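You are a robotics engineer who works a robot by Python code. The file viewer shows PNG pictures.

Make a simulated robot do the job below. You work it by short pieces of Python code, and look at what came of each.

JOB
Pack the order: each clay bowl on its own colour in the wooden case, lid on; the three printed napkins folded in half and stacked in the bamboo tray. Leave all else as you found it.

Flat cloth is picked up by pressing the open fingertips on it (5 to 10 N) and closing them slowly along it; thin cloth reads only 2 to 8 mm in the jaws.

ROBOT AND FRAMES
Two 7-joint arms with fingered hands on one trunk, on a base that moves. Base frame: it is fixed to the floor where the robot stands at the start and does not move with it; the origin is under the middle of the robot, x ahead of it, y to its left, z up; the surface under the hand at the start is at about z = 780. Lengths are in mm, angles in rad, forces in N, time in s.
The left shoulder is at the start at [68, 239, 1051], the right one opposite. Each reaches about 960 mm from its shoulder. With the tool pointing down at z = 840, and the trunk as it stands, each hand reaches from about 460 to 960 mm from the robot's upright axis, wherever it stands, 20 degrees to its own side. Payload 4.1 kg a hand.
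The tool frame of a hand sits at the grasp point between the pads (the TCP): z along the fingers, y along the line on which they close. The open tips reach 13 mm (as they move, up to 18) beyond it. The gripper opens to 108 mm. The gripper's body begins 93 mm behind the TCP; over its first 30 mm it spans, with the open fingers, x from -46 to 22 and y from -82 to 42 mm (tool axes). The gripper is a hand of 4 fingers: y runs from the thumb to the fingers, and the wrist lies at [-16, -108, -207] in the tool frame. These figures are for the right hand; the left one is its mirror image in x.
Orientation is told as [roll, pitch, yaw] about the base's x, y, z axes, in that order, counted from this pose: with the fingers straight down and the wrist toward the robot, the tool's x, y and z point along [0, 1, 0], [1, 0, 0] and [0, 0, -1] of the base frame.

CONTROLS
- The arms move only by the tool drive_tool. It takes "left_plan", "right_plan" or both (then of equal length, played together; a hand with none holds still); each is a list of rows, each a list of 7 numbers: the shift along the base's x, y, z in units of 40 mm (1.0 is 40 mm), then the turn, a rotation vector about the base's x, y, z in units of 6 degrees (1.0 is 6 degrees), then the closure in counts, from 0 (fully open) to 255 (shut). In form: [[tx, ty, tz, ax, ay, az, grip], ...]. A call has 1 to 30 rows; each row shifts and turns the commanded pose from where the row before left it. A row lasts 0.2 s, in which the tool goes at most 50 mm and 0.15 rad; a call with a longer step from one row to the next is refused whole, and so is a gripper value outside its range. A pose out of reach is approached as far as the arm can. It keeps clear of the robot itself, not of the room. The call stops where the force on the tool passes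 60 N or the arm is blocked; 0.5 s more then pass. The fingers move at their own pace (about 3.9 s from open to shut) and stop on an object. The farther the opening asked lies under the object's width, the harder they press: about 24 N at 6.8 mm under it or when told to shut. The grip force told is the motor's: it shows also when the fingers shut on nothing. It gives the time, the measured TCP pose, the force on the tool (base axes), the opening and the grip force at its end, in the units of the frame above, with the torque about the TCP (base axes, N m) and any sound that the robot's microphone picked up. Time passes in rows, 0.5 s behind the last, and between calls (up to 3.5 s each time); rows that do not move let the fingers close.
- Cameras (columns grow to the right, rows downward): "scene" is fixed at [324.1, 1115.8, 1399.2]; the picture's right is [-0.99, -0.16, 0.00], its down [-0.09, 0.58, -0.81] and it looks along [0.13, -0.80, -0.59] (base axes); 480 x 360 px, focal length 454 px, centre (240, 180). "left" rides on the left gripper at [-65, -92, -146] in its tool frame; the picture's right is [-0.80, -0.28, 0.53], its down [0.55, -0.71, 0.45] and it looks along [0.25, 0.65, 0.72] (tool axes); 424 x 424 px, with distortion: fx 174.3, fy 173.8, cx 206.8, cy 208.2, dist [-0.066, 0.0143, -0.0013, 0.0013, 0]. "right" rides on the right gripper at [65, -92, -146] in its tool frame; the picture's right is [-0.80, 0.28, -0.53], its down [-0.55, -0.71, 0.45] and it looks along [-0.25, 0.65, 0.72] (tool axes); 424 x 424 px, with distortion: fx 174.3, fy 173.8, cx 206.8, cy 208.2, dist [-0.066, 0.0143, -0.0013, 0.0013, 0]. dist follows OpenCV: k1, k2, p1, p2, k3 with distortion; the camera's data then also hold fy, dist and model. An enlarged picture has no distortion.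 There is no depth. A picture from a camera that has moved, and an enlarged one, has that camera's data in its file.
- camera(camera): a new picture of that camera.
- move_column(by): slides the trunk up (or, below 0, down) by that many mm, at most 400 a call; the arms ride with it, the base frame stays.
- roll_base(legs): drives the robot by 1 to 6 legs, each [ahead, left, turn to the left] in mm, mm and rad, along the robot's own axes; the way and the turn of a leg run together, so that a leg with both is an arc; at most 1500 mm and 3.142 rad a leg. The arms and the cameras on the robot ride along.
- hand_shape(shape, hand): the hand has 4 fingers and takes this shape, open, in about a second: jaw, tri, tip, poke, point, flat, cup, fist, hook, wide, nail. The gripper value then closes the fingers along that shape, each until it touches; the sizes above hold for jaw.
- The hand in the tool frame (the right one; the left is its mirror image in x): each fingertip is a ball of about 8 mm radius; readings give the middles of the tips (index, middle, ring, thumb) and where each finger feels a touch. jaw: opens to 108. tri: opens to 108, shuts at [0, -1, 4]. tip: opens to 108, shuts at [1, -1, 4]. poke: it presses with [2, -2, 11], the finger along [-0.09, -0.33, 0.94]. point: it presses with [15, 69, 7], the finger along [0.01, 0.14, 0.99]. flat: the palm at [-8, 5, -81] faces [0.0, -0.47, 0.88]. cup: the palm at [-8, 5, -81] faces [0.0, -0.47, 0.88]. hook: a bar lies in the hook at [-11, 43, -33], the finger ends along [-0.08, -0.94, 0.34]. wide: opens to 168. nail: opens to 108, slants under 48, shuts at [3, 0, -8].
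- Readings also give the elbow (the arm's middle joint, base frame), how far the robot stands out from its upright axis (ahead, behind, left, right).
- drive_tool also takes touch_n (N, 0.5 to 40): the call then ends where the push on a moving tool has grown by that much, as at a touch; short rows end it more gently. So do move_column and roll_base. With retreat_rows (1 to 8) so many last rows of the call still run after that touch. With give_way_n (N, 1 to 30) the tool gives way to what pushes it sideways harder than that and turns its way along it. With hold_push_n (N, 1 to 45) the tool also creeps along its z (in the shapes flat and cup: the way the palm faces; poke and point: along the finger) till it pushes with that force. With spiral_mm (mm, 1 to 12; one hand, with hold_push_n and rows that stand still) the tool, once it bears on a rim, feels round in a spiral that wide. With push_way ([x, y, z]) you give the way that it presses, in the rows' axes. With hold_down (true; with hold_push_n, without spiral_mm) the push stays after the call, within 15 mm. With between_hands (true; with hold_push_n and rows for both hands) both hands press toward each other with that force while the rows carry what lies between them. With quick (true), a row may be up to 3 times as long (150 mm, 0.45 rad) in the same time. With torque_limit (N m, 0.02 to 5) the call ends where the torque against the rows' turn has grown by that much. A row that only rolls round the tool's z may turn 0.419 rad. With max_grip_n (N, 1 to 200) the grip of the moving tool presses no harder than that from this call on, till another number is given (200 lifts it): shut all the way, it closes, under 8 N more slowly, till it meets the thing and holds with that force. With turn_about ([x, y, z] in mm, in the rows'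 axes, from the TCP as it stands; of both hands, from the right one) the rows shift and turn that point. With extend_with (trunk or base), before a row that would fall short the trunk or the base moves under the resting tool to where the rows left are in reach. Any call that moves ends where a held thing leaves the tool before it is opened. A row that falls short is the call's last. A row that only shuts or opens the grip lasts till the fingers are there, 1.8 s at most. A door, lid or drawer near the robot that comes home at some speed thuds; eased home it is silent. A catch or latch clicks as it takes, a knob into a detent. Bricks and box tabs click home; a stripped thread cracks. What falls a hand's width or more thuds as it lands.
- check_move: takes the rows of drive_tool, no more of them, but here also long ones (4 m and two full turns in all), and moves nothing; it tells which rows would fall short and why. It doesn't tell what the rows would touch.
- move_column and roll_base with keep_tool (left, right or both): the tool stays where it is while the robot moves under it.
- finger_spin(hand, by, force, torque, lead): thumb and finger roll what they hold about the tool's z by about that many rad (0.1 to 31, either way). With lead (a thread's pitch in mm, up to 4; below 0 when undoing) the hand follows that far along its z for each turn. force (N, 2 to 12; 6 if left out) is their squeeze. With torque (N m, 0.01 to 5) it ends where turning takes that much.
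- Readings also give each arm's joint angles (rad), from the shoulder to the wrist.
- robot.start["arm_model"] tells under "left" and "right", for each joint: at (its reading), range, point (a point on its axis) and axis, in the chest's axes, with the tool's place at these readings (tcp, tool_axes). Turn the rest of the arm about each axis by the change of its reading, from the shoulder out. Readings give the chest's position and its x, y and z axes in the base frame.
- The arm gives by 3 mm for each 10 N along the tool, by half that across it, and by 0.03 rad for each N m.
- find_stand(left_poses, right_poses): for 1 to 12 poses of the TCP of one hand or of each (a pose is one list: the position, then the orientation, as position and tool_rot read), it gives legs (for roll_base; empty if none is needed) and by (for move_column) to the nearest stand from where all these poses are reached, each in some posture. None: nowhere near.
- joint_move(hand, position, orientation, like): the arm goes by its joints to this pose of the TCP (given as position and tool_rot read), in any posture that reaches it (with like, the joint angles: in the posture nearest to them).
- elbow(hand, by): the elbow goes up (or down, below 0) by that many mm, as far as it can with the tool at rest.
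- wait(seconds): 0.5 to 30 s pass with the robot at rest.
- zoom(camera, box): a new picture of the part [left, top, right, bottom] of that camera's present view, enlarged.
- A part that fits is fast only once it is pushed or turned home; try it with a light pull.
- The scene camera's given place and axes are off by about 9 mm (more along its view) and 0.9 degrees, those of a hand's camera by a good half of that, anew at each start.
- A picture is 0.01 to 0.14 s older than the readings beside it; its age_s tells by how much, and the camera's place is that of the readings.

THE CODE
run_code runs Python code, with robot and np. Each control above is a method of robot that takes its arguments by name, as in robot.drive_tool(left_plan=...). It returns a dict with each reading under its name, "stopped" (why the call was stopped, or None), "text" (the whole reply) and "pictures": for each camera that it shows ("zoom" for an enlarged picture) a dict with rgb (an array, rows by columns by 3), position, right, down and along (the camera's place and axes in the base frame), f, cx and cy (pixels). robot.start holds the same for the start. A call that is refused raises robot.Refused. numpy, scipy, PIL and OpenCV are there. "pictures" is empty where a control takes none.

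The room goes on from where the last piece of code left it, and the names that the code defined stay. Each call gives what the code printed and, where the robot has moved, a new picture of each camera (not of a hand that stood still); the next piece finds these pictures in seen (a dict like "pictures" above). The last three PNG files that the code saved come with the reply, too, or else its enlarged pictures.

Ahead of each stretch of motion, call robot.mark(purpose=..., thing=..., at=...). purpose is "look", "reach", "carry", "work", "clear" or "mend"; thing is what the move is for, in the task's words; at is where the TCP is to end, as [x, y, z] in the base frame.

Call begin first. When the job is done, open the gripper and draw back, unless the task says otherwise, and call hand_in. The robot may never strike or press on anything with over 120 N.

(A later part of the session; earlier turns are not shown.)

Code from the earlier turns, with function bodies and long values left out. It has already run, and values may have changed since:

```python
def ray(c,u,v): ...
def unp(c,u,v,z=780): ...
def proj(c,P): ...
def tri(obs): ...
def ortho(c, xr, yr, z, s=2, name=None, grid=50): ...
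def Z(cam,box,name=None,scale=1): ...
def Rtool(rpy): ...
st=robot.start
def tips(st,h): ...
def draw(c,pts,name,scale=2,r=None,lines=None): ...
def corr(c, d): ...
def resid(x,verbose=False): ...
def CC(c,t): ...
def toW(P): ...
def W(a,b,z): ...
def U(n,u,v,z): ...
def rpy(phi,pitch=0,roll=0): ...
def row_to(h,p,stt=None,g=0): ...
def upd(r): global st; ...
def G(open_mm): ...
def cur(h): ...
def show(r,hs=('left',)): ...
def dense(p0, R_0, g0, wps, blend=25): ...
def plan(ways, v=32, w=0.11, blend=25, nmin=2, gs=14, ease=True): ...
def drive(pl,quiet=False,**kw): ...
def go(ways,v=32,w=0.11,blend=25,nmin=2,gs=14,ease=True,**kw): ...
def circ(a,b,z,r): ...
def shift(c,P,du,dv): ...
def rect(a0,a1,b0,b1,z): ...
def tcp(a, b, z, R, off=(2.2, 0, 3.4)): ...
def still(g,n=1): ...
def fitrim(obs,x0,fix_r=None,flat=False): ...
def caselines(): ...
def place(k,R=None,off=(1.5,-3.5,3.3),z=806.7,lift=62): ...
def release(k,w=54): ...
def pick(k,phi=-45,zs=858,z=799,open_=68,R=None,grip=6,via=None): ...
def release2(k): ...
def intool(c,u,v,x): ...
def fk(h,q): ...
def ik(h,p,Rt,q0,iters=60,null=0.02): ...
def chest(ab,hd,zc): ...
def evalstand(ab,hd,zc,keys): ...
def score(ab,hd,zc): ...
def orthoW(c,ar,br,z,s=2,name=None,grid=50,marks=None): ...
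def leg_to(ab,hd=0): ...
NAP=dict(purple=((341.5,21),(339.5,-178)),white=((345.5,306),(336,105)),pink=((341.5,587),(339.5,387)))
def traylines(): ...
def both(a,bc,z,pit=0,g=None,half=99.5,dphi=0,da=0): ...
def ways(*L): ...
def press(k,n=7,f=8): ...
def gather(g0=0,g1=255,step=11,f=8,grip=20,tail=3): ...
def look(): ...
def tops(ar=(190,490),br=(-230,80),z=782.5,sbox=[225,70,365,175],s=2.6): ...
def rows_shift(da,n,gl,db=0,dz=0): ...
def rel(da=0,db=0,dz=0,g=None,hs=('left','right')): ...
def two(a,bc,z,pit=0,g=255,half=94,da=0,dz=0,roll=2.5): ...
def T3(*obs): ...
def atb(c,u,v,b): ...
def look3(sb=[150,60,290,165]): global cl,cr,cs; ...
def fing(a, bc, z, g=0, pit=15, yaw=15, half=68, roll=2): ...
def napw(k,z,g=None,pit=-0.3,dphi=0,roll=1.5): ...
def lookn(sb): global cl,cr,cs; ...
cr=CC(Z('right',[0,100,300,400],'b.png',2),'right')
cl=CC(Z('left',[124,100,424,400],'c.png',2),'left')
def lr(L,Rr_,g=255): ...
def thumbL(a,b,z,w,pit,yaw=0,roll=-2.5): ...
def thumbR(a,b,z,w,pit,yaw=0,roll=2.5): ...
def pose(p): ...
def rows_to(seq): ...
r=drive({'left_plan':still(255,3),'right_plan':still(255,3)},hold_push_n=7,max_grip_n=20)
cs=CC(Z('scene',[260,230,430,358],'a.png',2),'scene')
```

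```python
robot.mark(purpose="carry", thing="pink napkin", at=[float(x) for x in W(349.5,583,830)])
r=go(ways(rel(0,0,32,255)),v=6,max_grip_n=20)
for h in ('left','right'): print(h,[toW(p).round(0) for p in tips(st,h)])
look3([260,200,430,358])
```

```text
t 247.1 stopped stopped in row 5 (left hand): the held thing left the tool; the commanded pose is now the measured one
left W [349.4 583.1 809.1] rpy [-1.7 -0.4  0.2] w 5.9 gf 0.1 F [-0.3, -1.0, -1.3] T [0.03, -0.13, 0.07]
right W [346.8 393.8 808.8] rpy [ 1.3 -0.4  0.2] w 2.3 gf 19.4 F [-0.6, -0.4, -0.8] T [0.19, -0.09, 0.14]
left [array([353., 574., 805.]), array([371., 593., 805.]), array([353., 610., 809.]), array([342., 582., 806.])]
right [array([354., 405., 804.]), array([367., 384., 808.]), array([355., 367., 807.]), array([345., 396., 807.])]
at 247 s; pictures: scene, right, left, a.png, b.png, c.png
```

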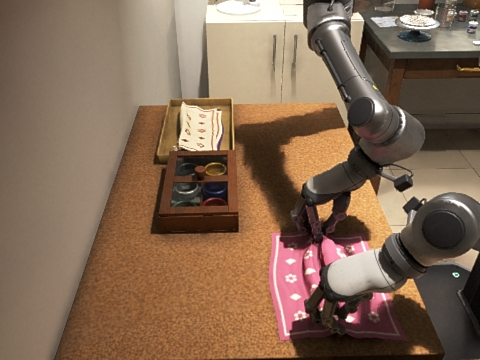

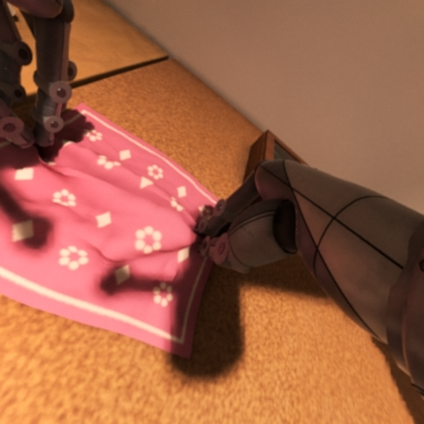

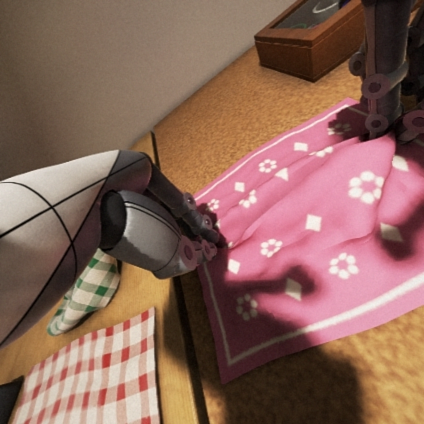

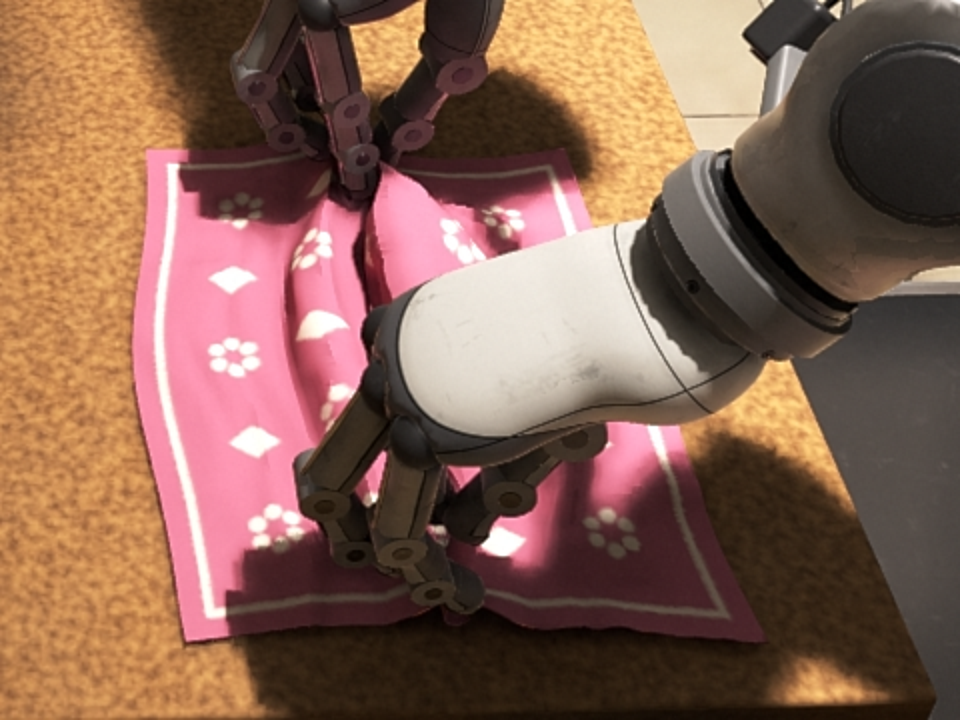

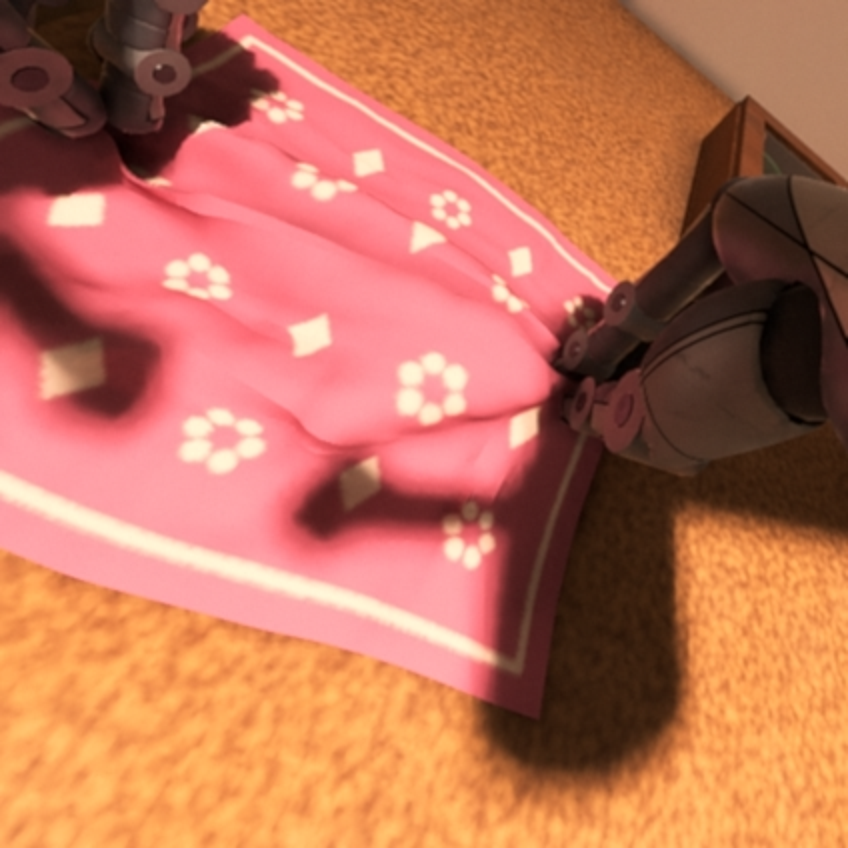

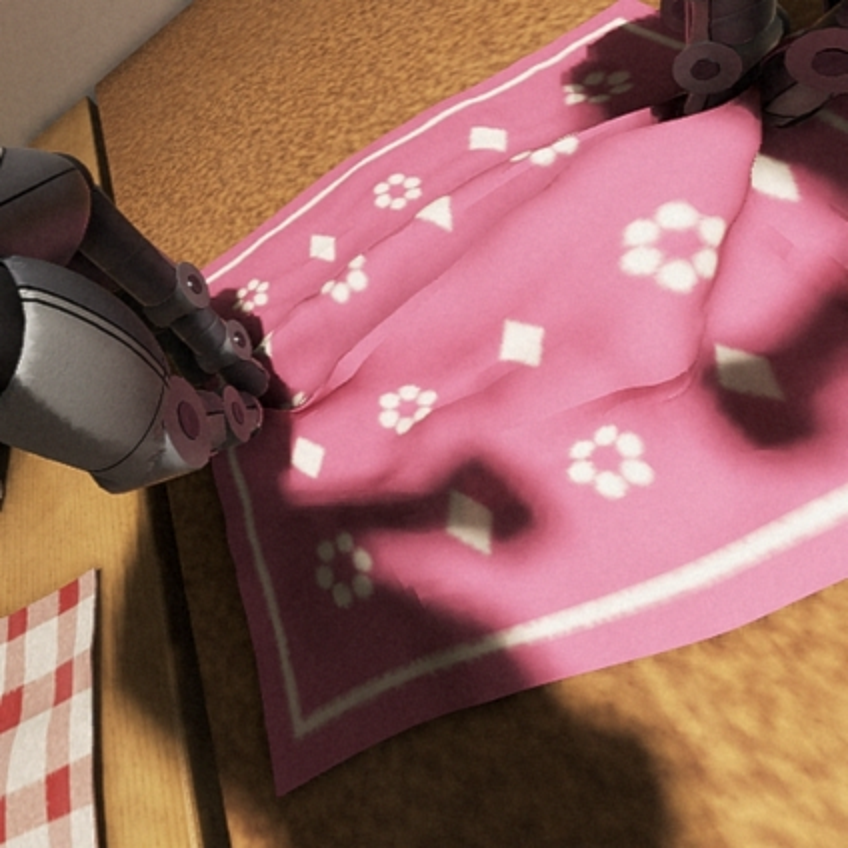

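```python
cs2=CC(Z('scene',[305,295,365,340],'a.png',2),'scene')
cr2=CC(Z('right',[0,90,110,200],'b.png',2),'right'); cl2=CC(Z('left',[164,190,274,300],'c.png',2),'left')
print(st['left_fingertips'],st['right_fingertips'])
```

```text
[[-8.7, 4.0, 3.9], [9.8, 21.3, 4.0], [26.5, 3.3, -0.2], [-1.3, -7.7, 2.7]] [[11.0, 7.2, 5.5], [-9.7, 20.3, 1.2], [-27.2, 8.4, 0.8], [2.2, -1.9, 2.1]]
at 247 s; pictures: a.png, b.png, c.png
```

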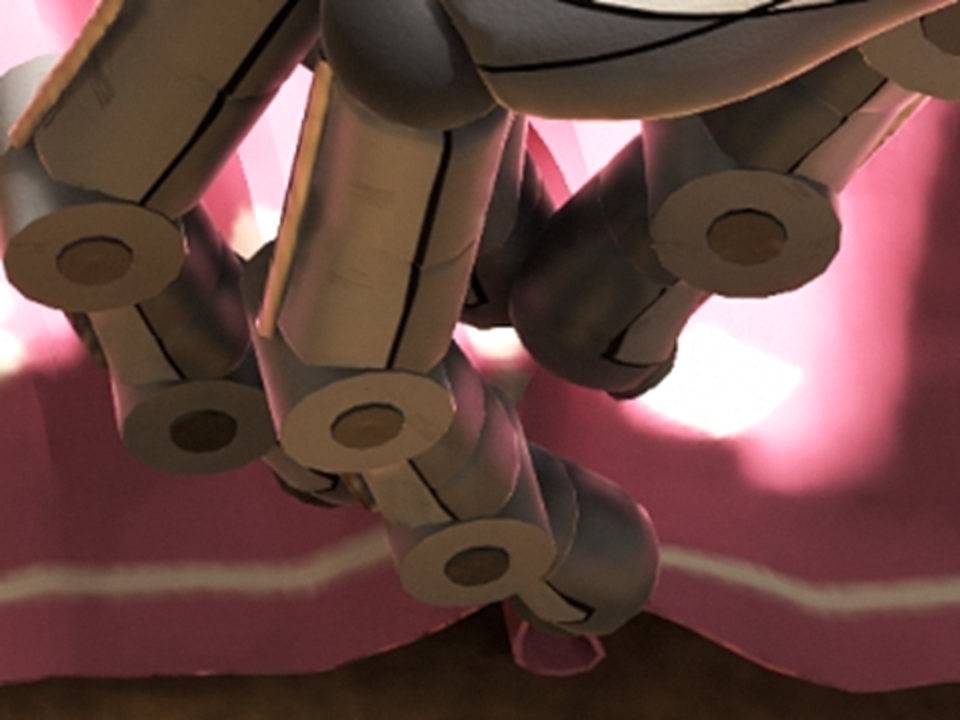

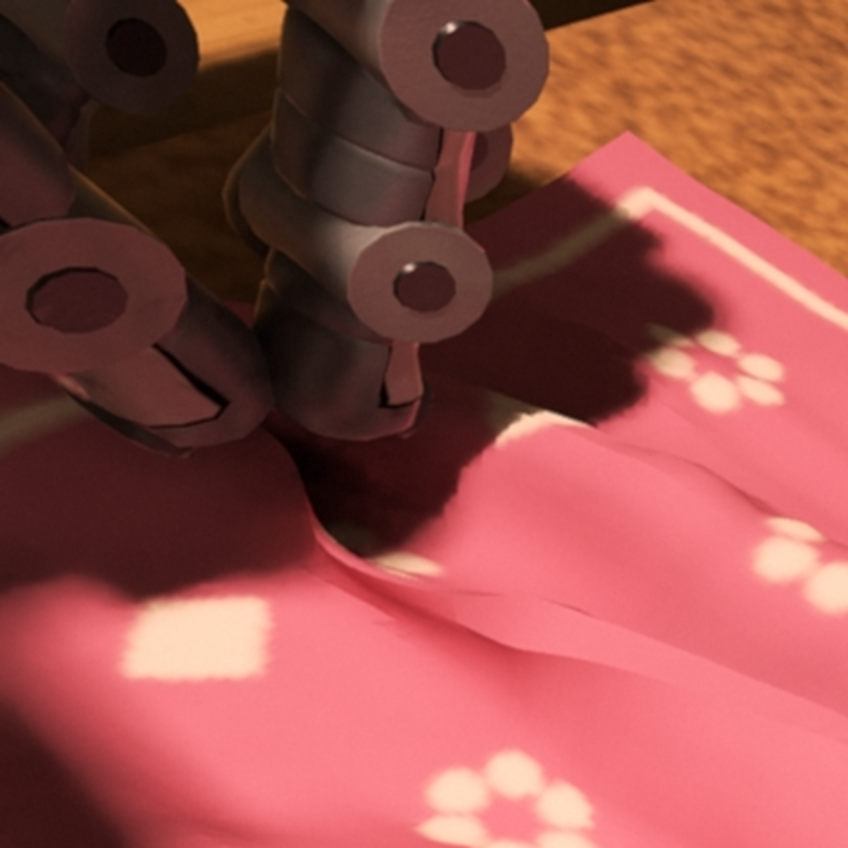

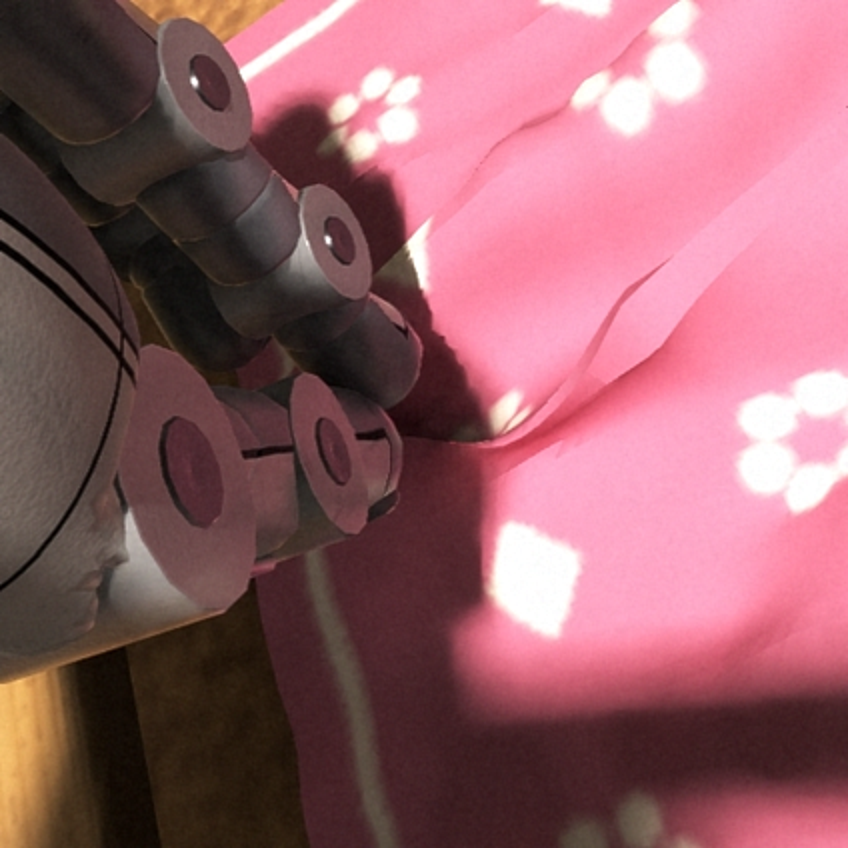

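```python
print('diamond near L',T3((cl2,538,578),(cr2,196,638)))
print('flower mid L (part)',T3((cl2,507,411),(cr2,405,564)))
print('diamond far L (edge)',T3((cl2,420,250),(cr2,530,422)))
print('flower far L',T3((cl2,375,115),(cr2,718,370)))
print('flower2 near',T3((cl2,815,440),(cr2,510,822)))
print('flower2 far',T3((cl2,628,105),(cr2,783,558)))
print('crest',T3((cl2,490,447),(cr2,330,548)))
print('corner far L',U(cr2,628,130,782.5),'near L',U(cl,278,797,782.5),'near R',U(cr,540,718,782.5),'far R',U(cs,147,150,782.5))
tops(ar=(180,500),br=(330,650),z=790,sbox=[245,215,440,360],s=2.6)
```

```text
diamond near L (array([326.7, 570.1, 781.3]), array([1., 1.]))
flower mid L (part) (array([349.5, 565. , 781.5]), array([0.8, 0.8]))
diamond far L (edge) (array([370.3, 563.7, 796.1]), array([0.5, 0.5]))
flower far L (array([409. , 565.5, 782.9]), array([0.6, 0.6]))
flower2 near (array([324.9, 530.2, 783. ]), array([0.7, 0.7]))
flower2 far (array([370.9, 527.8, 799.6]), array([0.8, 0.8]))
crest (array([343. , 567.6, 787.4]), array([0.8, 0.8]))
corner far L [446.3 609.7 782.5] near L [244.5 615.6 782.5] near R [255.8 364.8 782.5] far R [437.4 359.4 782.5]
at 247 s; pictures: a.png, b.png, c.png
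```

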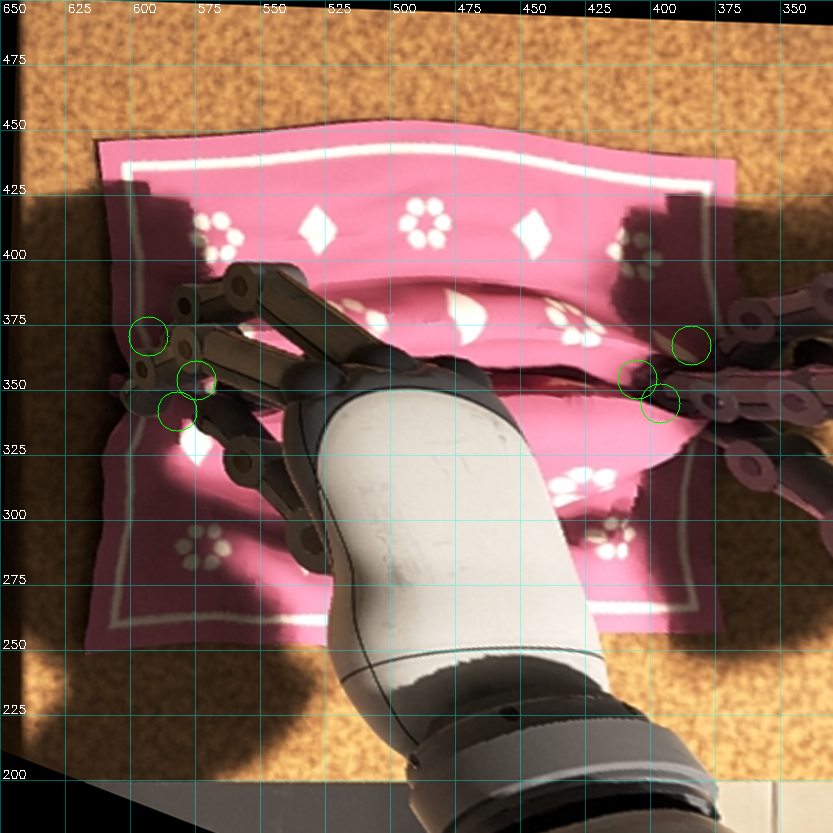

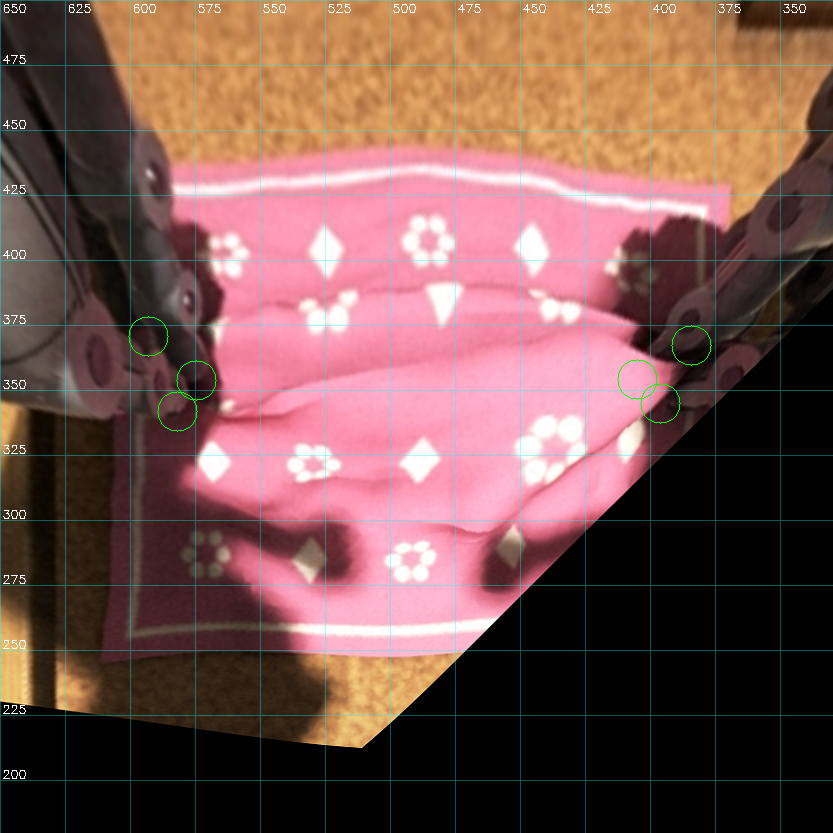

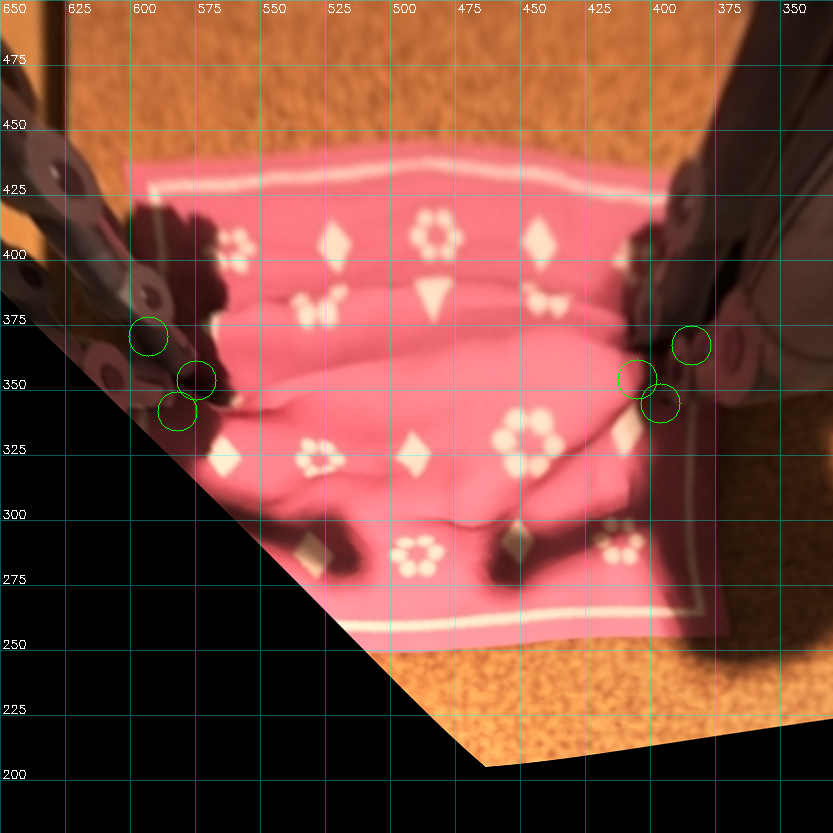

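```python
Rl=rpy(0,-0.3,-0.6)
wl=[(W(353,583,817),Rl,G(40)),(W(357,582,815),Rl,G(70)),(W(357,582,798),Rl,G(70))]
pl=plan({'left':wl},v=10,blend=4,gs=14)
print(len(pl['left_plan']),robot.check_move(**pl)['text'][:200])
robot.mark(purpose="mend", thing="pink napkin", at=[float(x) for x in W(357,582,792)])
r=drive(pl)
if not r['stopped']:
    r=drive({'left_plan':still(G(70),7)},hold_push_n=7)
print([toW(p).round(0) for p in tips(st,'left')])
show(r,('right',))
cs2=CC(Z('scene',[290,280,390,355],'a.png',2),'scene')
cr2=CC(Z('right',[0,80,130,210],'b.png',2),'right'); cl2=CC(Z('left',[154,180,304,330],'c.png',2),'left')
```

```text
16 every row is in reach
left fingertips at the last pose, as now bent (base frame): [[250.0, 629.0, 794.0], [264.0, 651.0, 794.0], [243.0, 664.0, 798.0], [237.0, 635.0, 795.0]]
t 252.6 stopped None
left W [356.5 581.8 798.3] rpy [-0.8 -0.3  0.1] w 69.0 gf 0.0 F [0.7, -1.1, 1.0] T [0.16, 0.14, 0.25]
t 254.5 stopped None
left W [357.3 581.4 792.3] rpy [-0.8 -0.4  0.2] w 71.8 gf 4.6 F [-1.0, -1.3, 7.2] T [0.07, -0.16, 0.21]
left_mean force [-0.21, -0.73, 4.73]
right_mean force [-0.79, 0.98, -0.78]
[array([400., 572., 789.]), array([400., 593., 788.]), array([400., 610., 792.]), array([314., 587., 789.])]
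t 254.5 stopped None
right W [346.4 393.1 809.3] rpy [ 1.3 -0.4  0.2] w 2.2 gf 20.1 F [-0.8, 1.2, -0.5] T [-0.09, 0.03, 0.18]
left_mean force [-0.21, -0.73, 4.73]
right_mean force [-0.79, 0.98, -0.78]
at 254 s; pictures: scene, left, a.png, b.png, c.png
```

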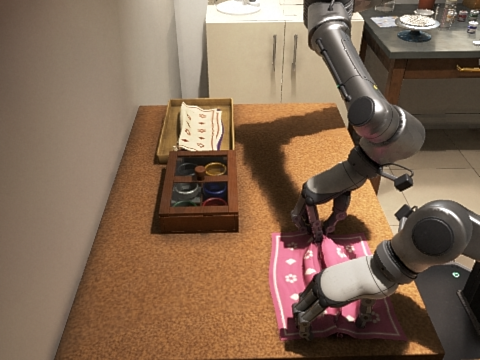

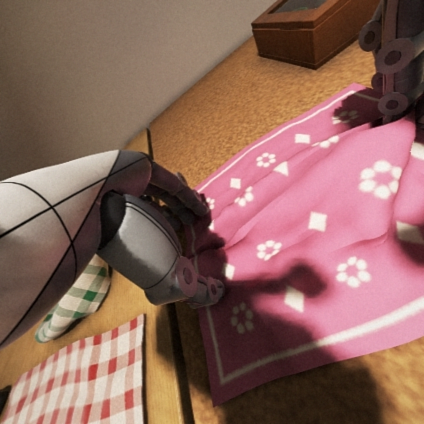

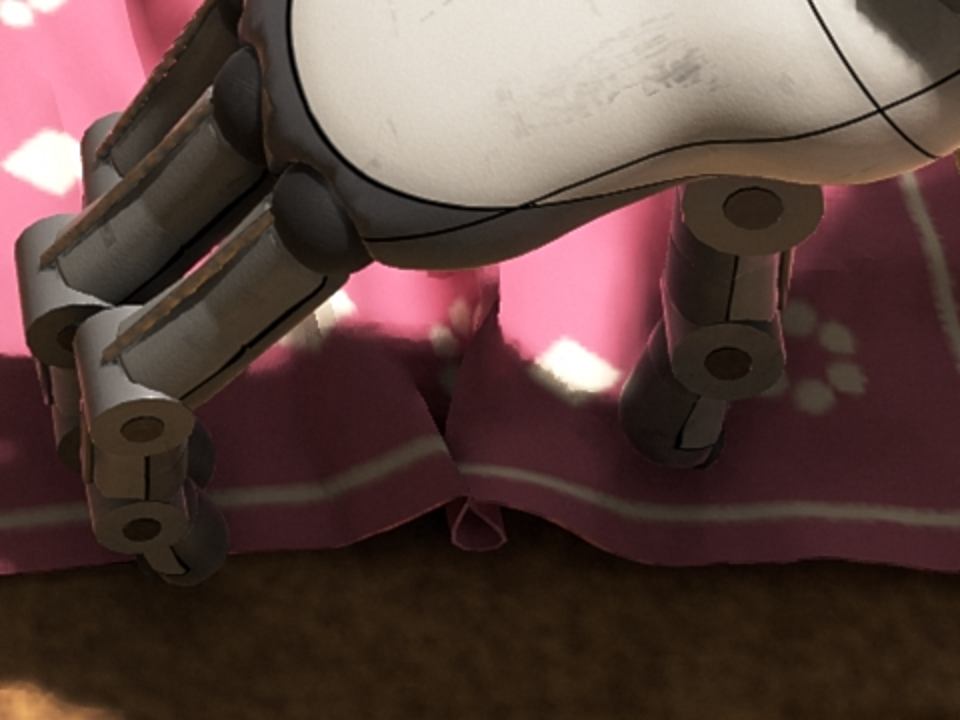

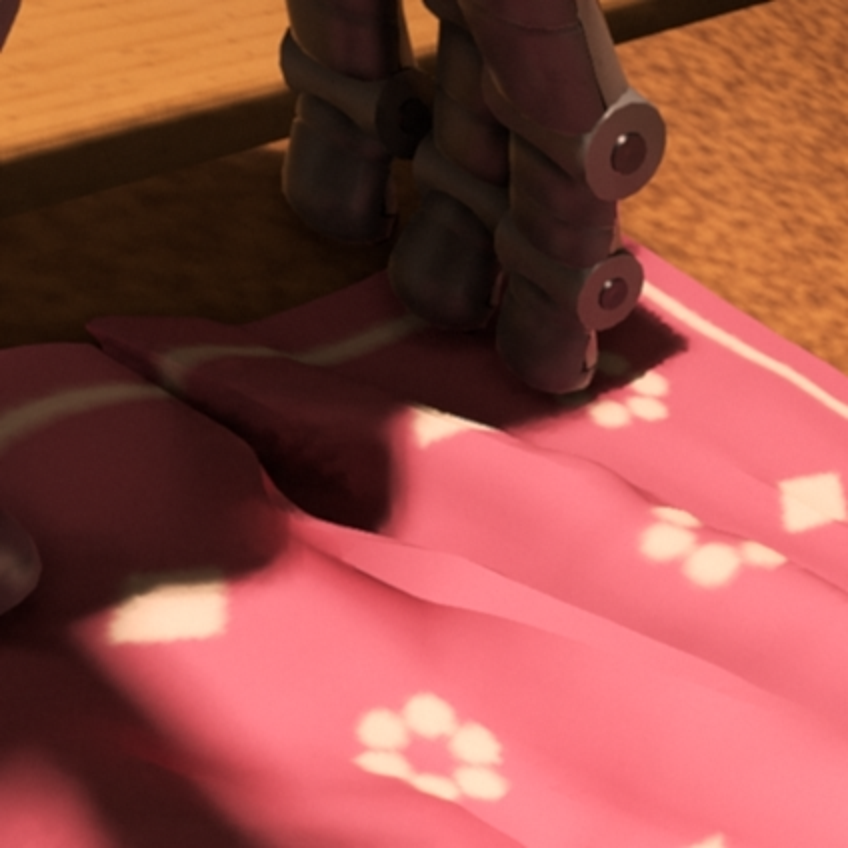

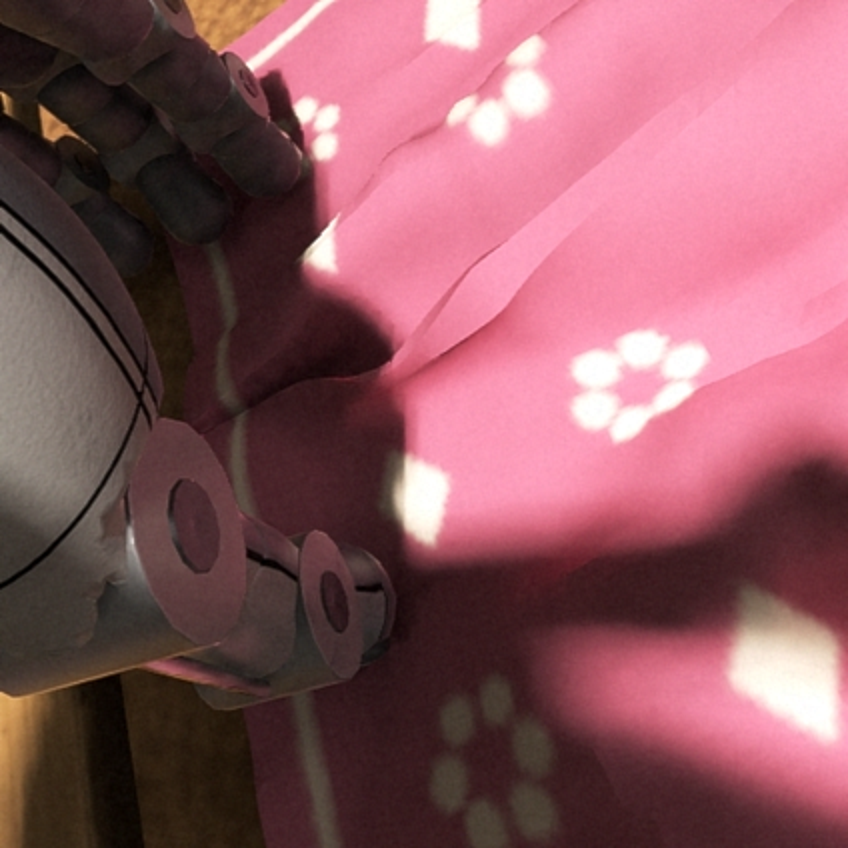

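```python
r=drive({'left_plan':still(255,3)},hold_push_n=6.5,max_grip_n=20)
print([toW(p).round(0) for p in tips(st,'left')])
cs2=CC(Z('scene',[290,280,390,355],'a.png',2),'scene')
cr2=CC(Z('right',[0,80,130,210],'b.png',2),'right'); cl2=CC(Z('left',[154,180,304,330],'c.png',2),'left')
```

```text
t 255.6 stopped None
left W [356.4 581.7 791.3] rpy [-0.8 -0.4  0.1] w 27.9 gf 0.0 F [-0.8, 1.0, 3.3] T [-0.12, -0.28, 0.03]
left_mean force [-0.49, 0.29, 4.16]
left_touch [None, None, None, [-4.3, -19.2, 11.7]]
right_mean force [-0.97, 0.62, 0.18]
[array([374., 573., 788.]), array([380., 592., 788.]), array([382., 609., 791.]), array([341., 582., 789.])]
at 256 s; pictures: scene, left, a.png, b.png, c.png
```

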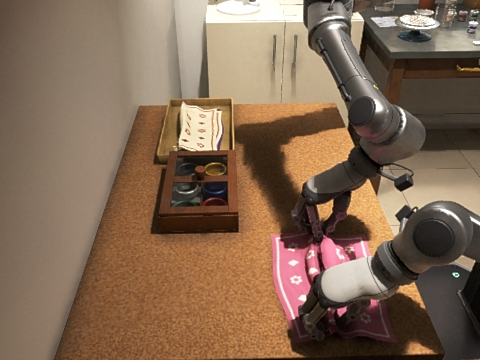

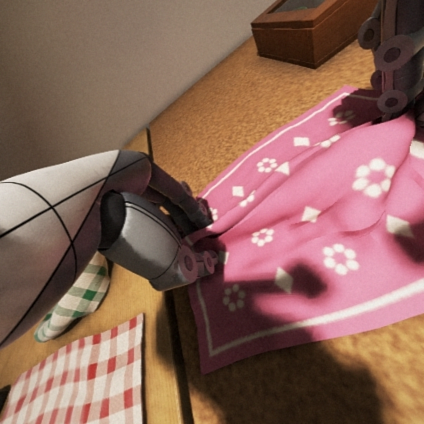

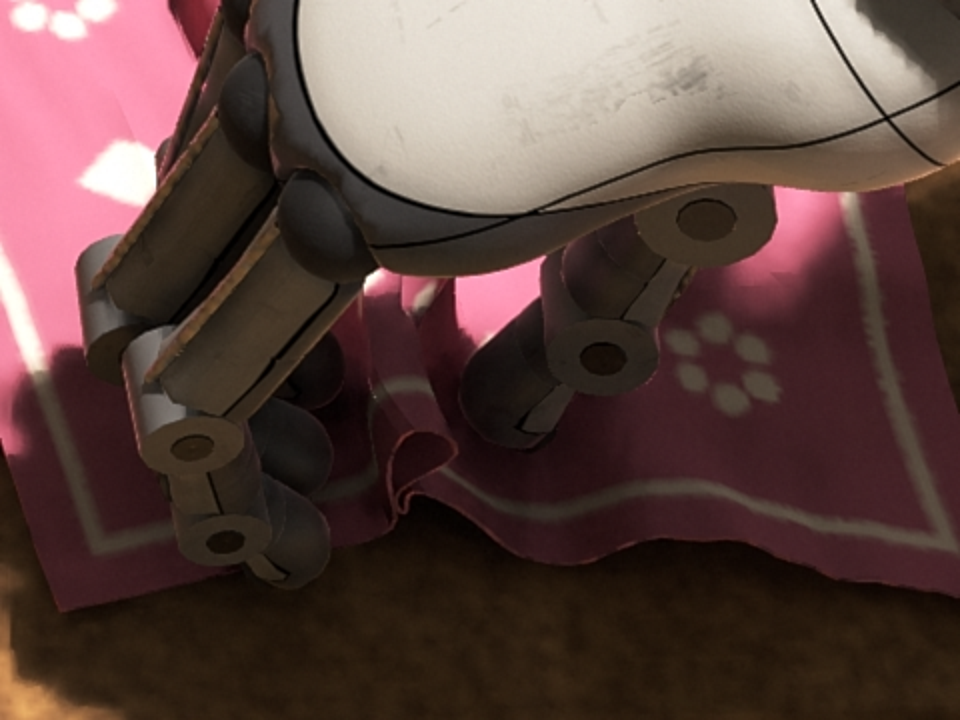

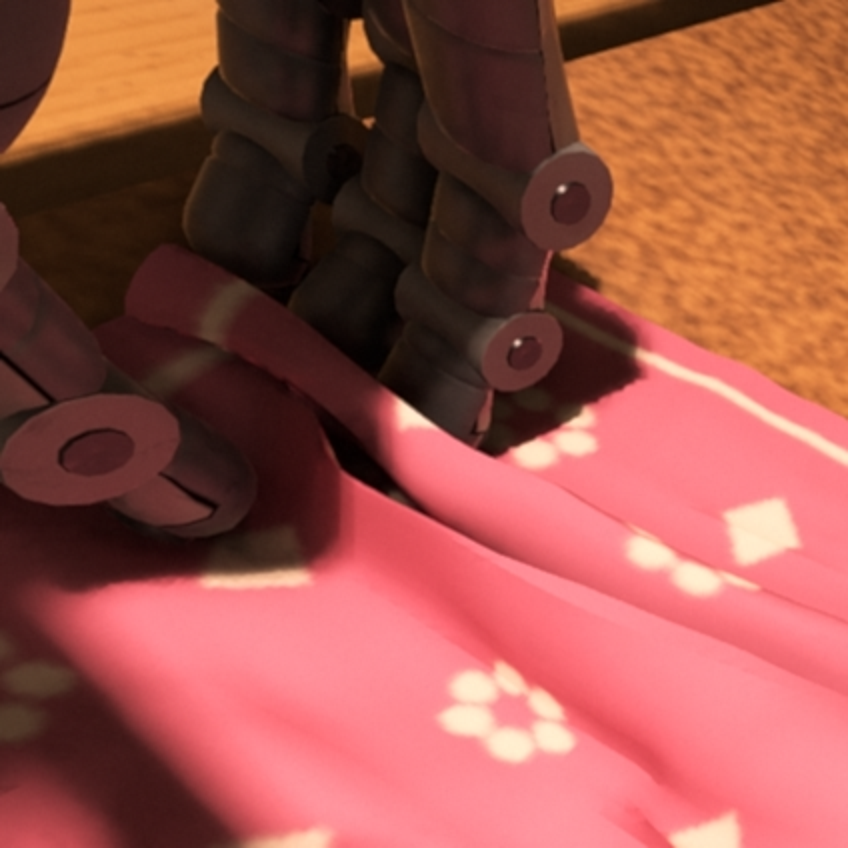

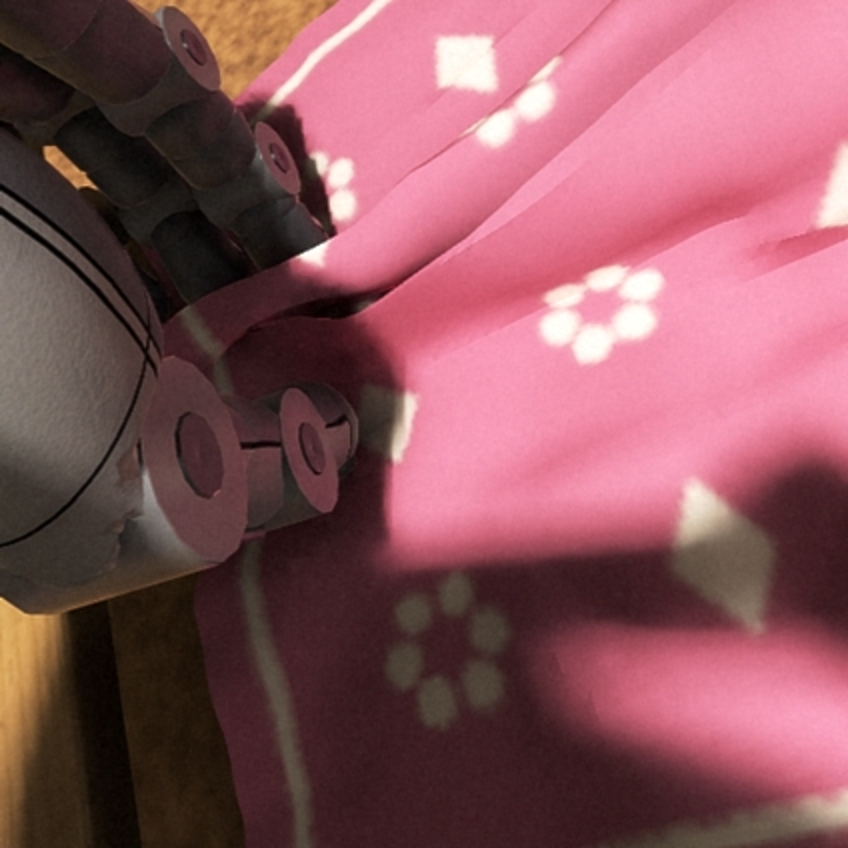

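```python
r=drive({'left_plan':still(255,5)},hold_push_n=5,max_grip_n=20)
print([toW(p).round(0) for p in tips(st,'left')])
cs2=CC(Z('scene',[290,280,390,355],'a.png',2),'scene')
cr2=CC(Z('right',[0,80,130,210],'b.png',2),'right'); cl2=CC(Z('left',[154,180,304,330],'c.png',2),'left')
```

```text
t 257.1 stopped None
left W [356.7 581.9 793.1] rpy [-0.8 -0.4  0.1] w 0.0 gf 12.1 F [-2.7, 1.5, 9.6] T [-0.15, 0.12, 0.04]
left_mean force [0.71, 1.72, 6.53]
left_touch [None, None, None, [-5.5, -11.1, 13.7]]
right_mean force [-1.48, -0.37, 0.66]
[array([368., 574., 789.]), array([372., 593., 788.]), array([357., 610., 793.]), array([350., 581., 789.])]
at 258 s; pictures: scene, left, a.png, b.png, c.png
```

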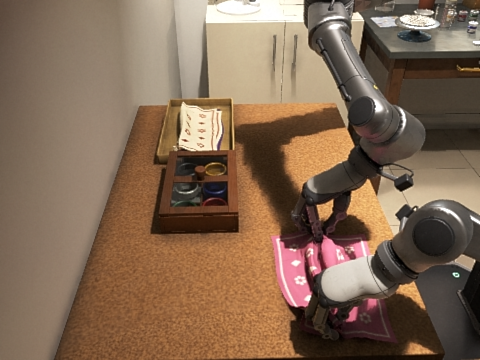

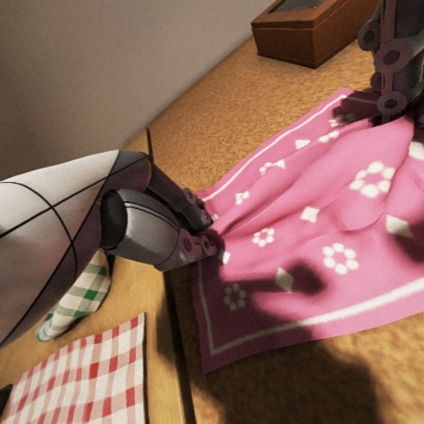

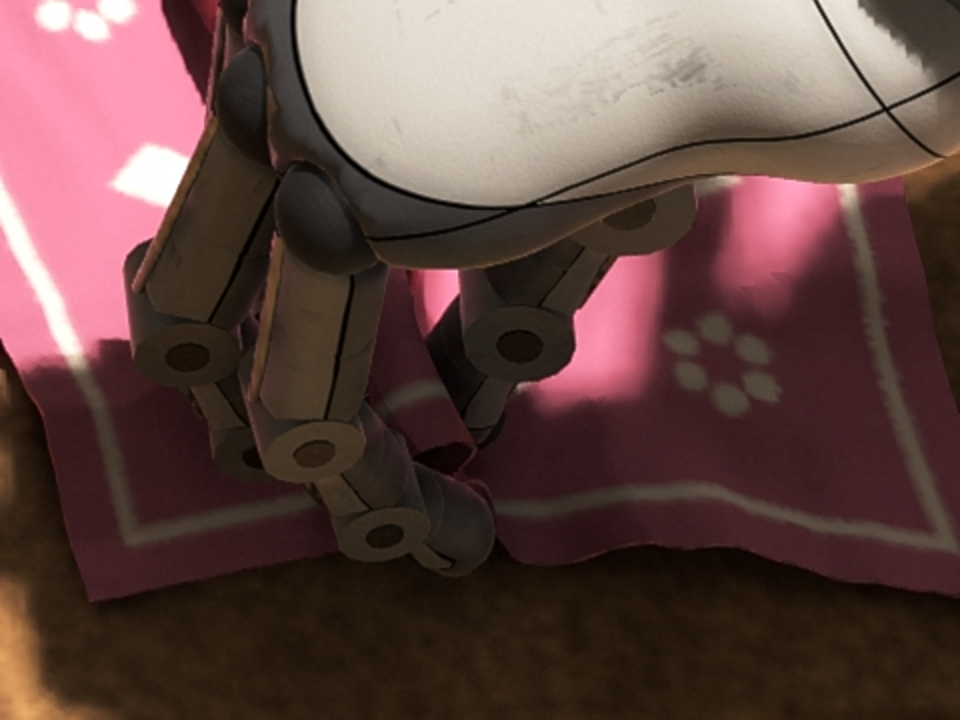

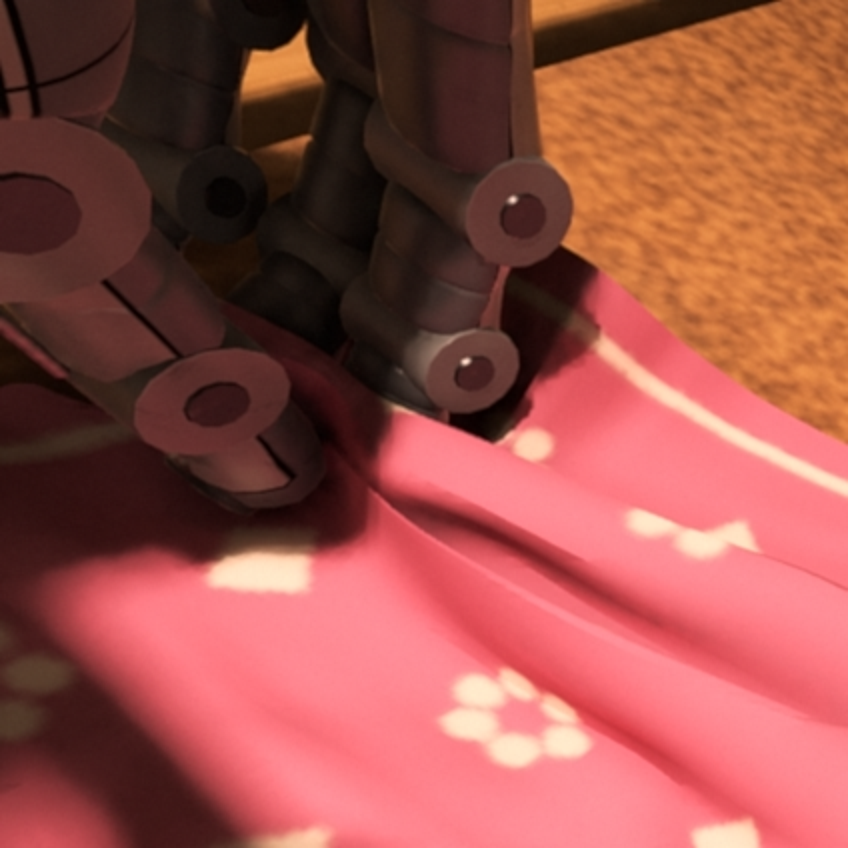

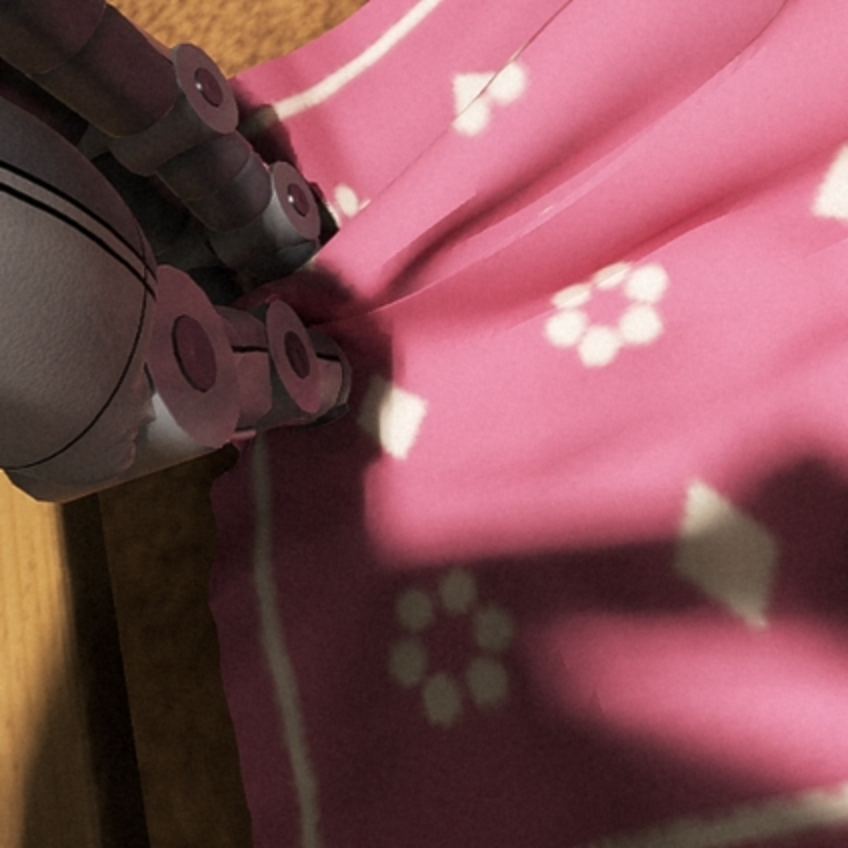

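```python
robot.mark(purpose="carry", thing="pink napkin", at=[float(x) for x in W(355,582,860)])
r=go(ways({'left':(W(356.7,582,816),None,255),'right':(W(347,393,816),None,255)}),v=6,max_grip_n=20)
for h in ('left','right'): print(h,[toW(p).round(0) for p in tips(st,h)])
if not r['stopped'] and st['left_finger_force']>10 and st['right_finger_force']>10:
    r=go(ways(two(356,487.5,905,-0.3,half=94.5,roll=2)),v=16)
    for h in ('left','right'): print(h,[toW(p).round(0) for p in tips(st,h)])
look3([260,170,430,330])
```

```text
t 259.4 stopped None
left W [357.5 582.2 813. ] rpy [-0.8 -0.3  0.1] w 0.0 gf 19.6 F [-0.1, 0.3, 0.4] T [-0.03, -0.01, 0.11]
right W [347.4 393.4 815.3] rpy [ 1.3 -0.4  0.2] w 2.2 gf 19.9 F [0.4, 0.0, 0.9] T [0.05, 0.27, 0.22]
left [array([366., 572., 809.]), array([366., 592., 811.]), array([362., 610., 813.]), array([353., 580., 811.])]
right [array([355., 405., 810.]), array([368., 384., 814.]), array([354., 366., 815.]), array([346., 396., 813.])]
t 261.5 stopped None
left W [355.4 581.6 904.6] rpy [-1.8 -0.3 -0.4] w 0.0 gf 19.8 F [0.2, 0.7, -0.7] T [-0.22, -0.04, -0.05]
right W [356.3 392.9 905.1] rpy [ 1.8 -0.4  0.2] w 2.2 gf 19.8 F [1.4, -2.6, -2.2] T [0.49, 0.14, 0.36]
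left [array([364., 571., 900.]), array([364., 591., 902.]), array([360., 609., 904.]), array([351., 579., 902.])]
right [array([363., 404., 900.]), array([377., 383., 904.]), array([363., 366., 904.]), array([354., 395., 903.])]
at 262 s; pictures: scene, right, left, a.png, b.png, c.png
```

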